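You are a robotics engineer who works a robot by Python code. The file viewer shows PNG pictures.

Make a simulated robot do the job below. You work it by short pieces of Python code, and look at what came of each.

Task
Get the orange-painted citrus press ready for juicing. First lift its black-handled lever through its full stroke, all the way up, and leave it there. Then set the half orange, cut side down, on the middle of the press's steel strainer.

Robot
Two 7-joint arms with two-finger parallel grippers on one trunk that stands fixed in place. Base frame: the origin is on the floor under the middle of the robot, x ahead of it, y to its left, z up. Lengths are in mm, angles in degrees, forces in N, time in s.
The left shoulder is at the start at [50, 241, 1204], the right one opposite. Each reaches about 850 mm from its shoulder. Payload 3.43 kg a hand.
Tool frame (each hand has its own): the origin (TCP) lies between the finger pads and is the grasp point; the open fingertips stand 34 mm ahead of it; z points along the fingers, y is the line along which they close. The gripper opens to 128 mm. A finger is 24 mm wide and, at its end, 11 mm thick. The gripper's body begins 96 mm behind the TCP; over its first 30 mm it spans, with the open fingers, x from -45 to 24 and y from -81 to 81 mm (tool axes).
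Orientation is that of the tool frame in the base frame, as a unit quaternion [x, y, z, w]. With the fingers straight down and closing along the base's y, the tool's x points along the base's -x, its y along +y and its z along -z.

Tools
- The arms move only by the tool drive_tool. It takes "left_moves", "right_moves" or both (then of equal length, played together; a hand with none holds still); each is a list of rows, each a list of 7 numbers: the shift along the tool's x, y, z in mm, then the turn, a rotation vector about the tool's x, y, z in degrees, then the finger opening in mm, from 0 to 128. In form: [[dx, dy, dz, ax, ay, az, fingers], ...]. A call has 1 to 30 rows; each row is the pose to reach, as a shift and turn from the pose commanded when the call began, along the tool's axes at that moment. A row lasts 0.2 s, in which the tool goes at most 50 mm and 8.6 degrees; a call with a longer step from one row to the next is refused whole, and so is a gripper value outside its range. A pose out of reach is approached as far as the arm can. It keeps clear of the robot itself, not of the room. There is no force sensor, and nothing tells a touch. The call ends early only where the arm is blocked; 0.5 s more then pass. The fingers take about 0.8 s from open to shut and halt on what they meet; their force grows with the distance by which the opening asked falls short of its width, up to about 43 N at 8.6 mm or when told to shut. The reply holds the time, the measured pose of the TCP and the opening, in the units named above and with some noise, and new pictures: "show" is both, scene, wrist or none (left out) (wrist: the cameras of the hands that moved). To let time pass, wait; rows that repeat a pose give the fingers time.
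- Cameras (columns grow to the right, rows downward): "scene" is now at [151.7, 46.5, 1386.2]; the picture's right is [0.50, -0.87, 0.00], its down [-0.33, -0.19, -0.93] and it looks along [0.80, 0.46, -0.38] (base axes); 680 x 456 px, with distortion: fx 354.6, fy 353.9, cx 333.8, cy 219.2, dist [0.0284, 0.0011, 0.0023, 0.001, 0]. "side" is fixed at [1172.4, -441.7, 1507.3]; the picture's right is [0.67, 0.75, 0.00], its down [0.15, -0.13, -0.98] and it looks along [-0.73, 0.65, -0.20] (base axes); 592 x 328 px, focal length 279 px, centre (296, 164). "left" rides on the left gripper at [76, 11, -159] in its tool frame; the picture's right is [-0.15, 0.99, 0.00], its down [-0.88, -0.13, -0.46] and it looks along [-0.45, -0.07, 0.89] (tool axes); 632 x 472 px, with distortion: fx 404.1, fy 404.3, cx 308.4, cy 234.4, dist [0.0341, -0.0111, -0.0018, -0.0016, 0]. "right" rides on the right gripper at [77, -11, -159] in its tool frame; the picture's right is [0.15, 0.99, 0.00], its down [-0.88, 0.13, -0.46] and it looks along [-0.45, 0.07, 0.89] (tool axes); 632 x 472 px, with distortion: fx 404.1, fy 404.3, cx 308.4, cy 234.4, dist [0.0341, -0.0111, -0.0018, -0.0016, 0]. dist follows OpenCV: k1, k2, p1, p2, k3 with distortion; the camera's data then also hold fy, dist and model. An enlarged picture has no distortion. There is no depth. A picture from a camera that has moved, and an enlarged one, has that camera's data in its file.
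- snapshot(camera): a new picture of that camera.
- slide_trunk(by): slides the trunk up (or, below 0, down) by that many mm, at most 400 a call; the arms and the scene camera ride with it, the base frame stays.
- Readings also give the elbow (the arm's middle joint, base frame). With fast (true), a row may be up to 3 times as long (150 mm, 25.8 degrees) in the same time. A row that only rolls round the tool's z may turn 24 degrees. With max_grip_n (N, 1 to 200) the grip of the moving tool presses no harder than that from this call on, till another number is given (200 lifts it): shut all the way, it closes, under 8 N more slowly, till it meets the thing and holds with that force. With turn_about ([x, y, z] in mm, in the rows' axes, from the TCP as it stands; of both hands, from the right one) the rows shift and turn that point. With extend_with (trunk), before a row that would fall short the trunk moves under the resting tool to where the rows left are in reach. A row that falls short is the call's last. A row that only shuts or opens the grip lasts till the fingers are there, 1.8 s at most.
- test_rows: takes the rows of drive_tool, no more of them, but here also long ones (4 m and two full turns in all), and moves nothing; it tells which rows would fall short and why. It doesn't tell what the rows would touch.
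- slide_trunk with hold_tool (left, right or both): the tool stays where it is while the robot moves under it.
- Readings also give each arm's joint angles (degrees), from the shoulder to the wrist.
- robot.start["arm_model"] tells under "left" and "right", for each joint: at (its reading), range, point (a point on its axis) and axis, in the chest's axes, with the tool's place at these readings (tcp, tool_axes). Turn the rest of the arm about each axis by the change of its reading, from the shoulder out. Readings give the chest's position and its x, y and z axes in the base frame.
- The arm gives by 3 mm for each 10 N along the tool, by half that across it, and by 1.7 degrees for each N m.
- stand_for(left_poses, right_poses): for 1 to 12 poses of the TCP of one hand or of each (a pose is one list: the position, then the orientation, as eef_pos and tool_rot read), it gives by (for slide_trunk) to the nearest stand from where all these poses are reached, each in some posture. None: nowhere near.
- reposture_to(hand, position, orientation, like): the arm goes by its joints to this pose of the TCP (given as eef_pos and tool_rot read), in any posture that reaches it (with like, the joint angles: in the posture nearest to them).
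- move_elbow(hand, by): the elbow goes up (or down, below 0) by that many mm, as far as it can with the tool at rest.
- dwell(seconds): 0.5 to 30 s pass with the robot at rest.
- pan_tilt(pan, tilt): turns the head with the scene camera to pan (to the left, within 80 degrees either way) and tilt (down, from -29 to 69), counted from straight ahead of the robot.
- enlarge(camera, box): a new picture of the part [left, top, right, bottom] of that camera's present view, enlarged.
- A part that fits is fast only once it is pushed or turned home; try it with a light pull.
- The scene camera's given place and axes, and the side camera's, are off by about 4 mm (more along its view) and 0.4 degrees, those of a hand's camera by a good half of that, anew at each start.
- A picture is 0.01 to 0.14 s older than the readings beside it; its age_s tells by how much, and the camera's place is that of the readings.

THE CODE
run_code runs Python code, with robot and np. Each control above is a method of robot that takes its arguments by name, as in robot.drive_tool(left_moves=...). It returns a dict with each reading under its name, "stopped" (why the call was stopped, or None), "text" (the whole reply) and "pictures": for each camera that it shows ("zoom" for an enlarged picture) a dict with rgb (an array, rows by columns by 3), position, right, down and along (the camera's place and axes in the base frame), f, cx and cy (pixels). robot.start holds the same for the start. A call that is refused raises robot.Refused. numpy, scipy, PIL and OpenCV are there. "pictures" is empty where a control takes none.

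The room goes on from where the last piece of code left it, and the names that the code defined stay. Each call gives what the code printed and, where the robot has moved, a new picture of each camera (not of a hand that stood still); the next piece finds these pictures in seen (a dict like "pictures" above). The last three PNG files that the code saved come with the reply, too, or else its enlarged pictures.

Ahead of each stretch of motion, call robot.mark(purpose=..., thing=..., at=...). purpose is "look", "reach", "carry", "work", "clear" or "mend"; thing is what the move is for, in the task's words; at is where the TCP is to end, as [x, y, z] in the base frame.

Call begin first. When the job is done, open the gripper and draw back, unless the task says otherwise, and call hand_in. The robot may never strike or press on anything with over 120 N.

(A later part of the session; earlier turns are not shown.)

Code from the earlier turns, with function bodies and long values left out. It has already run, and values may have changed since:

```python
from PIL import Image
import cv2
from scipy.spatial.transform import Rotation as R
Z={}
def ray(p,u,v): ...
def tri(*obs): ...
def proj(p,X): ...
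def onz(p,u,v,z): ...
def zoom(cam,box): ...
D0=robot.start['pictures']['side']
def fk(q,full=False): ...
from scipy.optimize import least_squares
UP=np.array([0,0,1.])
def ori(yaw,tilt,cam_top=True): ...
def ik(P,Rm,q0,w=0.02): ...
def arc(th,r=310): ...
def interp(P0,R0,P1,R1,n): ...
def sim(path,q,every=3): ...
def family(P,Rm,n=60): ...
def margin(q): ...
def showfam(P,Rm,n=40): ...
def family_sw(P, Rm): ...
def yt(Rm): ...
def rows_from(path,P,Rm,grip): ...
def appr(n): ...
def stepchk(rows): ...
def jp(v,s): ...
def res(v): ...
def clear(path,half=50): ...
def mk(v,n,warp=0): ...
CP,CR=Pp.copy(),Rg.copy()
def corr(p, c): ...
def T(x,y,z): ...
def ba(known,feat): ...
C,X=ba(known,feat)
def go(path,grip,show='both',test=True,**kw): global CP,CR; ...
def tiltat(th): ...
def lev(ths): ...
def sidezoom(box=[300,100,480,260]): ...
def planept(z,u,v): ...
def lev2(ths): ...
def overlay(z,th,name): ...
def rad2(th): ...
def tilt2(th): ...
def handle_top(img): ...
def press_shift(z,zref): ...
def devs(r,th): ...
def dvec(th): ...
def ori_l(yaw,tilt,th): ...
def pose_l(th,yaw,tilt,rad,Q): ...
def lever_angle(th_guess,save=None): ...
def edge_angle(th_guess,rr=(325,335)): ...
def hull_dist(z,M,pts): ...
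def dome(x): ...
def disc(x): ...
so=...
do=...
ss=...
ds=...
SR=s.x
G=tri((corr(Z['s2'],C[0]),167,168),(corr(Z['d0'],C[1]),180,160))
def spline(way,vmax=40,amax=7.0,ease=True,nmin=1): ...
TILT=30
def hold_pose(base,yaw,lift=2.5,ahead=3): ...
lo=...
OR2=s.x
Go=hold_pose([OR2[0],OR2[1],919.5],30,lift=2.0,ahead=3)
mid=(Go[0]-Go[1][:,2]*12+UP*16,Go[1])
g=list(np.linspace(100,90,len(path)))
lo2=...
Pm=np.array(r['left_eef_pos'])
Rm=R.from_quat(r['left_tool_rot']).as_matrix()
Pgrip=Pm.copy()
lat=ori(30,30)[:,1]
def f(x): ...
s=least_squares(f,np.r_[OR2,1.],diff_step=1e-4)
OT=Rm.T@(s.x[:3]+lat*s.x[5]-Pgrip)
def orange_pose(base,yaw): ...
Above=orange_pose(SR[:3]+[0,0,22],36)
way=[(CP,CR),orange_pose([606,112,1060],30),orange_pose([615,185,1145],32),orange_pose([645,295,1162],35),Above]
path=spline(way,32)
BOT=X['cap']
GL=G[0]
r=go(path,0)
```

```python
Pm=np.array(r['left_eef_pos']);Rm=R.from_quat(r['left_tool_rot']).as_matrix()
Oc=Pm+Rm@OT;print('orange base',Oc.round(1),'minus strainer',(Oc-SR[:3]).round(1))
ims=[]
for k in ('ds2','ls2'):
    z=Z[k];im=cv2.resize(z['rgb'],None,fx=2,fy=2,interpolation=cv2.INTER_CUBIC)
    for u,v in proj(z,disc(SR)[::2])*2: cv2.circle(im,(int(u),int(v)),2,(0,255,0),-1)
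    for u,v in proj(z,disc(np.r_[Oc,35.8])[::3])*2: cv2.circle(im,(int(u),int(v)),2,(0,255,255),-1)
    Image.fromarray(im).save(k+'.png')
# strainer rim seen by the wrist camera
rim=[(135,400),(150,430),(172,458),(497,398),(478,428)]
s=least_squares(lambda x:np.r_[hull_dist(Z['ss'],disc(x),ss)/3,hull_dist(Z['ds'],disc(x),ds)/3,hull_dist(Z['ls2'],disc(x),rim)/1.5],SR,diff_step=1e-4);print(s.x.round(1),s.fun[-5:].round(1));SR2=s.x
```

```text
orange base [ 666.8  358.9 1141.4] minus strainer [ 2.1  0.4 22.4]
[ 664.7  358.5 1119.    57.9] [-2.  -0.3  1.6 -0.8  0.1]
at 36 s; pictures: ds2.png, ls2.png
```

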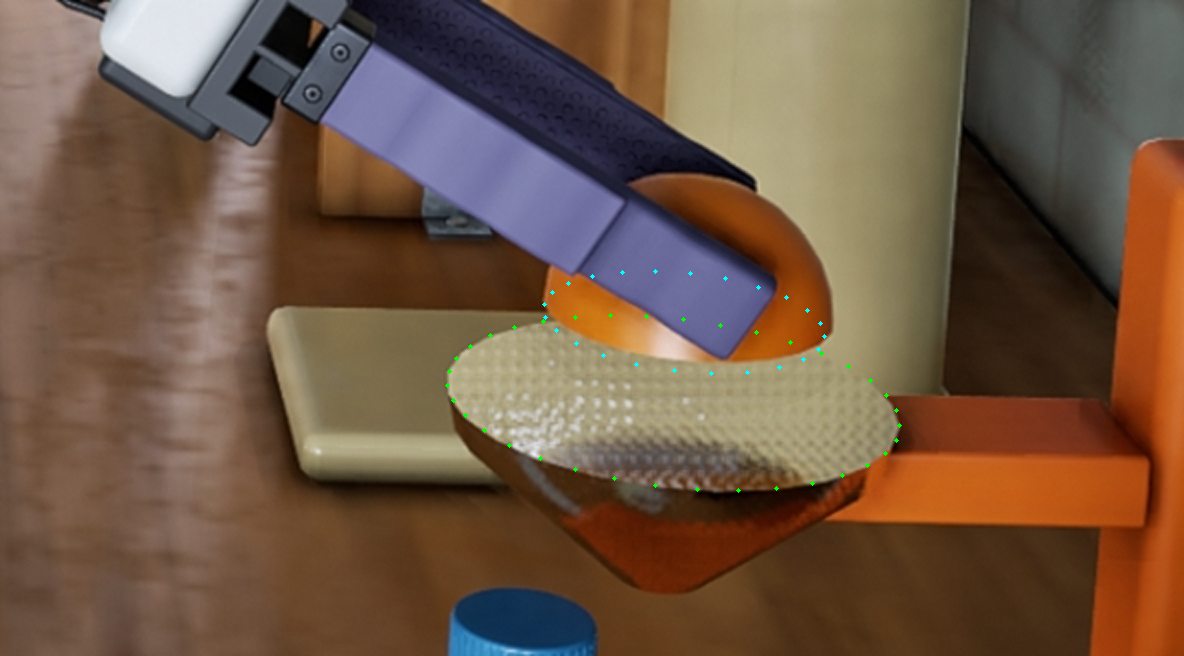

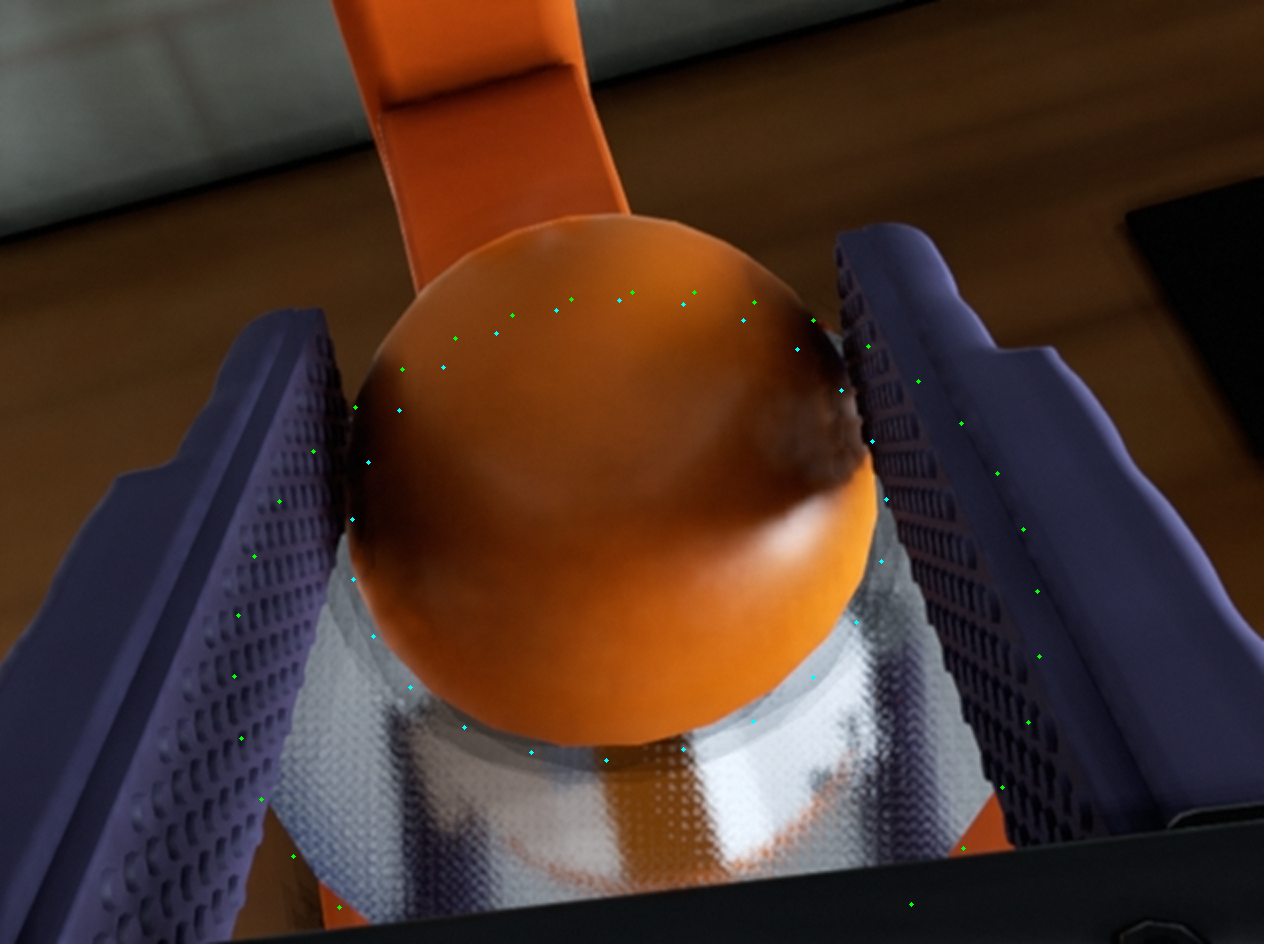

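```python
d=np.array([-3,-1.2,-26.])
path=[(CP+np.array([d[0]*sl,d[1]*sl,d[2]*s]),CR.copy()) for s,sl in((.25,.5),(.6,1),(.85,1),(1,1))]
robot.mark(purpose='carry',thing='half orange',at=[float(x) for x in path[-1][0]])
r=go(path,0)
Z['ds3']=corr(zoom('side',[340,200,394,230]),C[1]);z=Z['ds3']
im=cv2.resize(z['rgb'],None,fx=2,fy=2,interpolation=cv2.INTER_CUBIC)
for u,v in proj(z,disc(SR)[::2])*2: cv2.circle(im,(int(u),int(v)),2,(0,255,0),-1)
for u,v in proj(z,disc(np.r_[SR[:3],36.3])[::3])*2: cv2.circle(im,(int(u),int(v)),2,(0,255,255),-1)
Image.fromarray(im).save('a.png')
```

```text
t 37.4 stopped None P [ 650.3  349.  1149.7] err(tool) [1.8 0.2 1.4] rot [ 0.2  0.1 -0.3] grip 64.6 q [51.4, -5.0, 2.2, 95.6, 144.4, 90.5, 16.8] elb [305.8, 216.5, 1030.3]
at 37 s; pictures: scene, left, side, a.png
```

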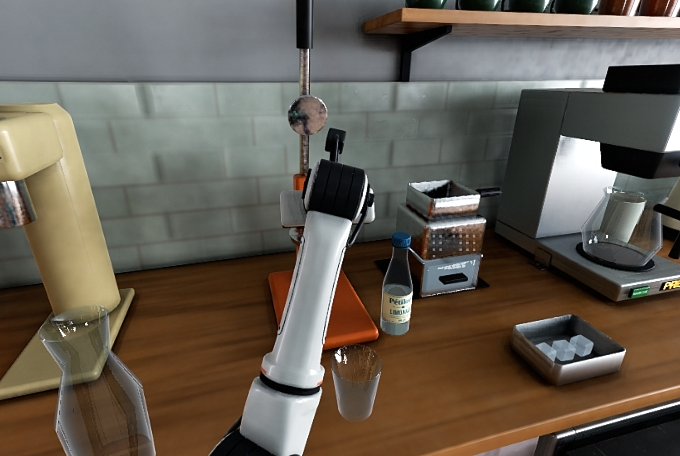

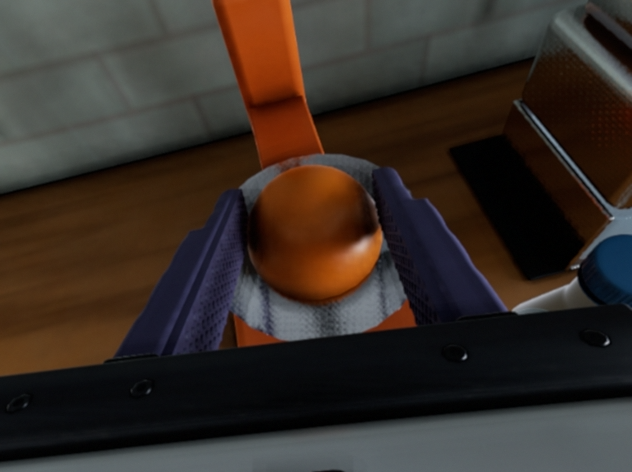

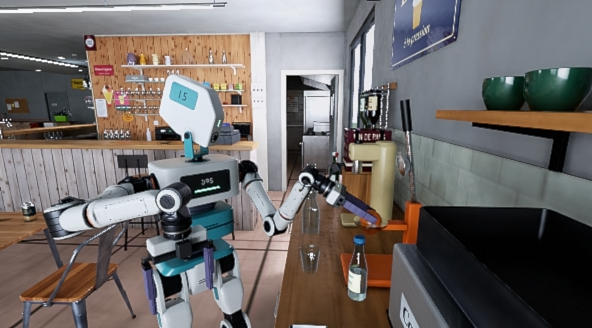

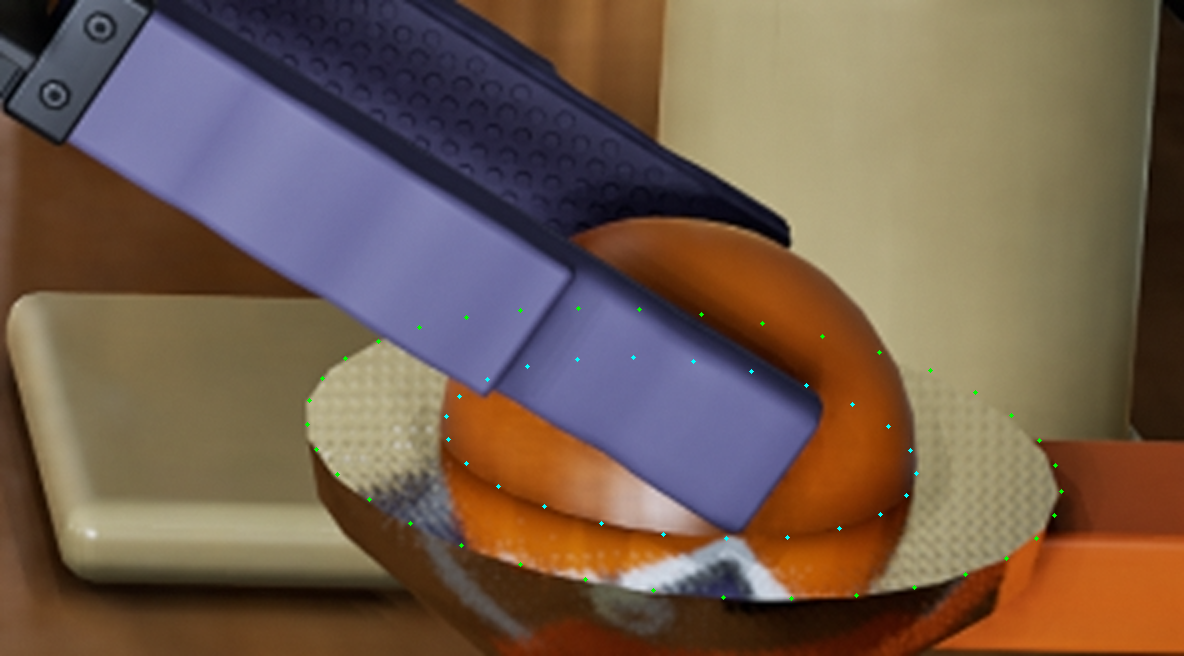

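```python
h=np.array([np.cos(np.radians(36)),np.sin(np.radians(36)),0])
path=[(CP.copy(),CR.copy())]+[(CP-h*x+UP*z,ori(36,t)) for x,z,t in ((6,6,30),(25,22,29),(55,42,27),(85,60,24),(108,72,21),(118,77,20))]
robot.mark(purpose='clear',thing='half orange',at=[float(x) for x in path[-1][0]])
r=go(path,[98,100,106,114,122,128,128],max_grip_n=200)
print('lever',edge_angle(80))
ims=[]
for cam,box,c in (('side',[340,200,394,230],C[1]),('left',[200,100,440,280],C[2])):
    z=corr(zoom(cam,box),c);im=cv2.resize(z['rgb'],None,fx=1.5,fy=1.5,interpolation=cv2.INTER_CUBIC)
    for u,v in proj(z,disc(SR)[::2])*1.5: cv2.circle(im,(int(u),int(v)),2,(0,255,0),-1)
    for u,v in proj(z,disc(np.r_[SR[:3],36.3])[::3])*1.5: cv2.circle(im,(int(u),int(v)),2,(0,255,255),-1)
    Image.fromarray(im).save(cam+'_end.png')
Dn=robot.snapshot(camera='side')['pictures'];Dn=list(Dn.values())[0]
Image.fromarray(np.hstack([cv2.resize(p['rgb'][80:328,270:460],None,fx=3,fy=3,interpolation=cv2.INTER_CUBIC) for p in (D0,Dn)])).save('cmp.png')
```

```text
t 39.6 stopped None P [ 551.8  279.9 1227.1] err(tool) [ 1.1 -1.8 -0.6] rot [-0.2 -0.  -0.2] grip 127.9 q [49.3, -9.6, -11.9, 117.4, 133.0, 103.8, 12.3] elb [296.3, 183.4, 1020.3]
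lever 80.31
at 40 s; pictures: scene, left, side, side_end.png, left_end.png, cmp.png
```

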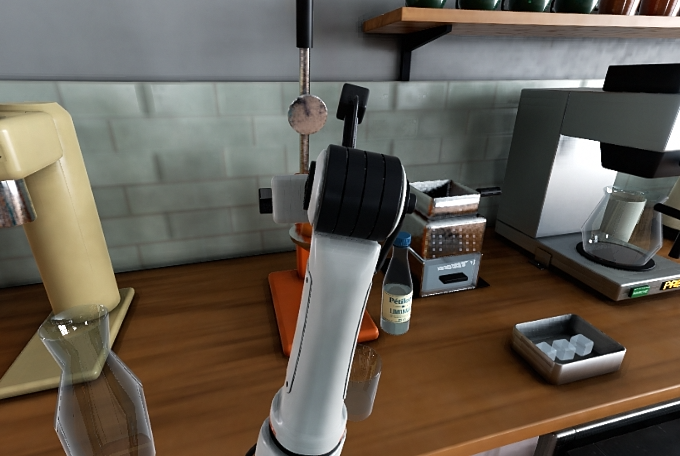

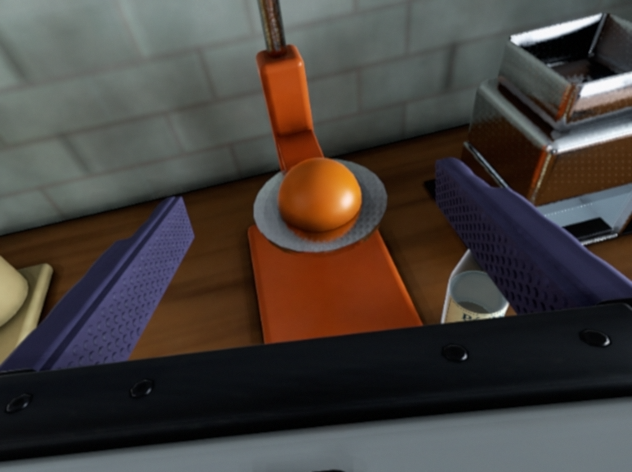

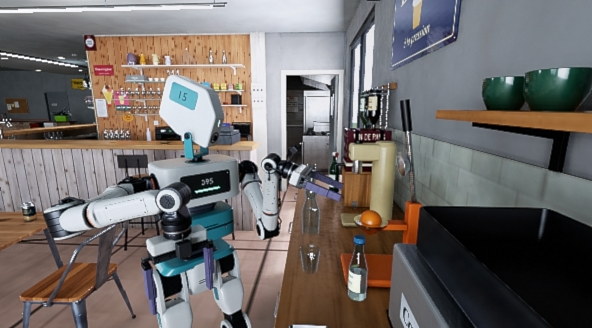

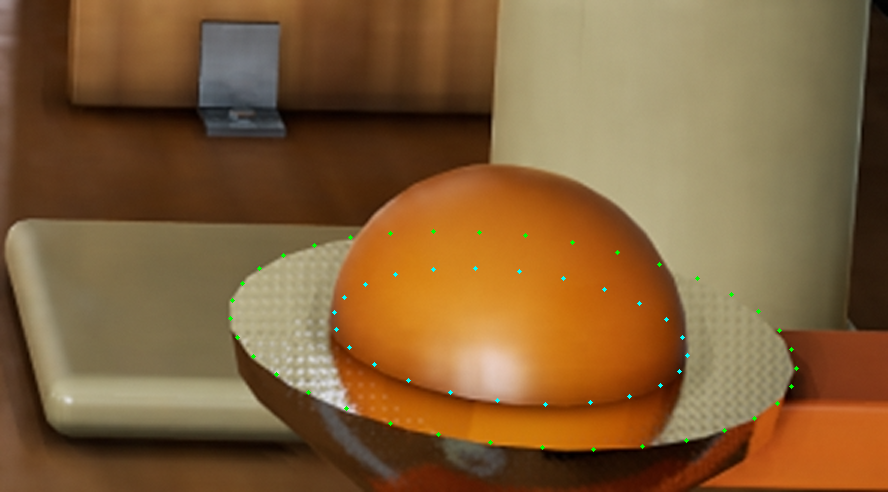

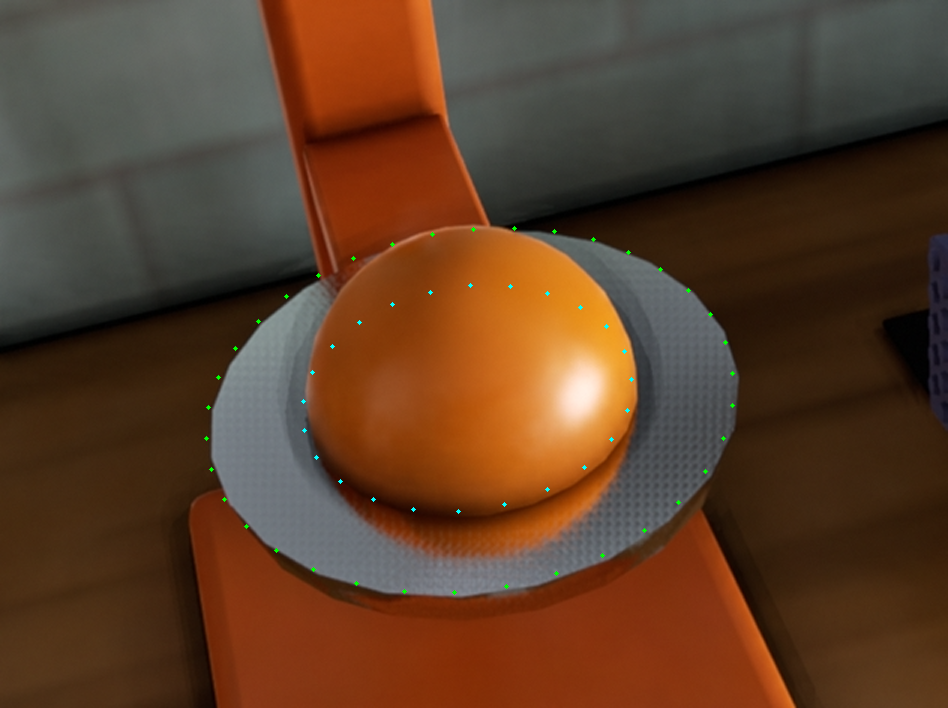

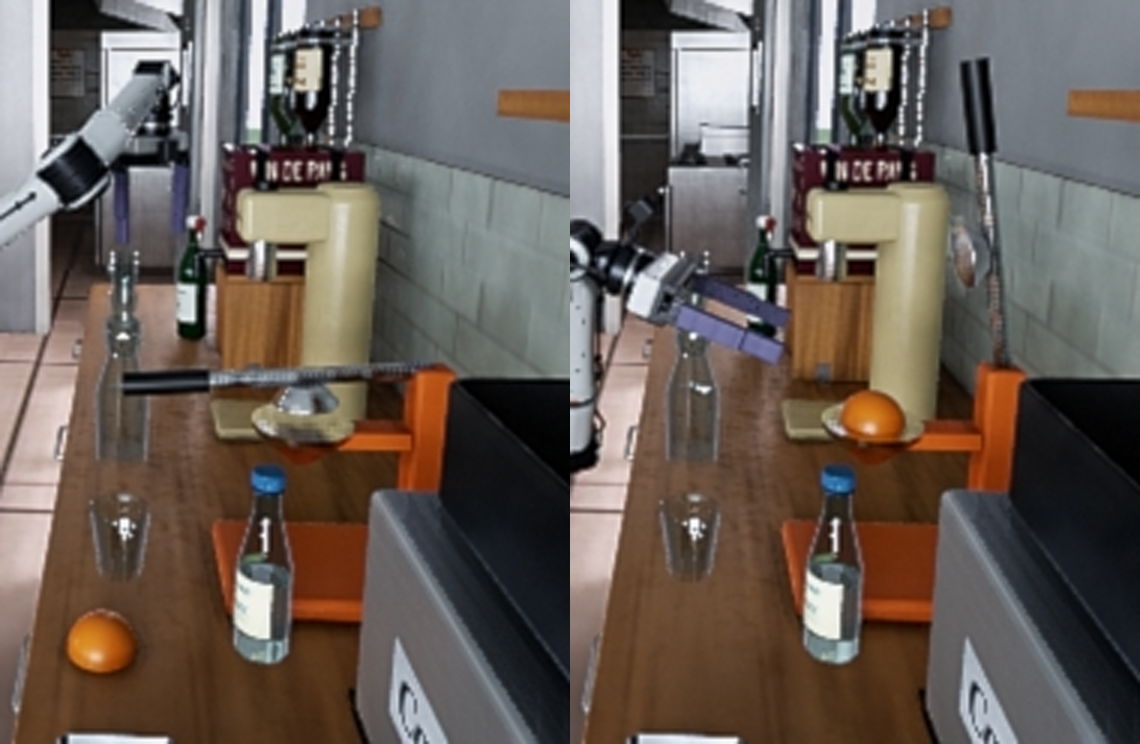

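Request:
hand_in()

```text
Handed in.
```

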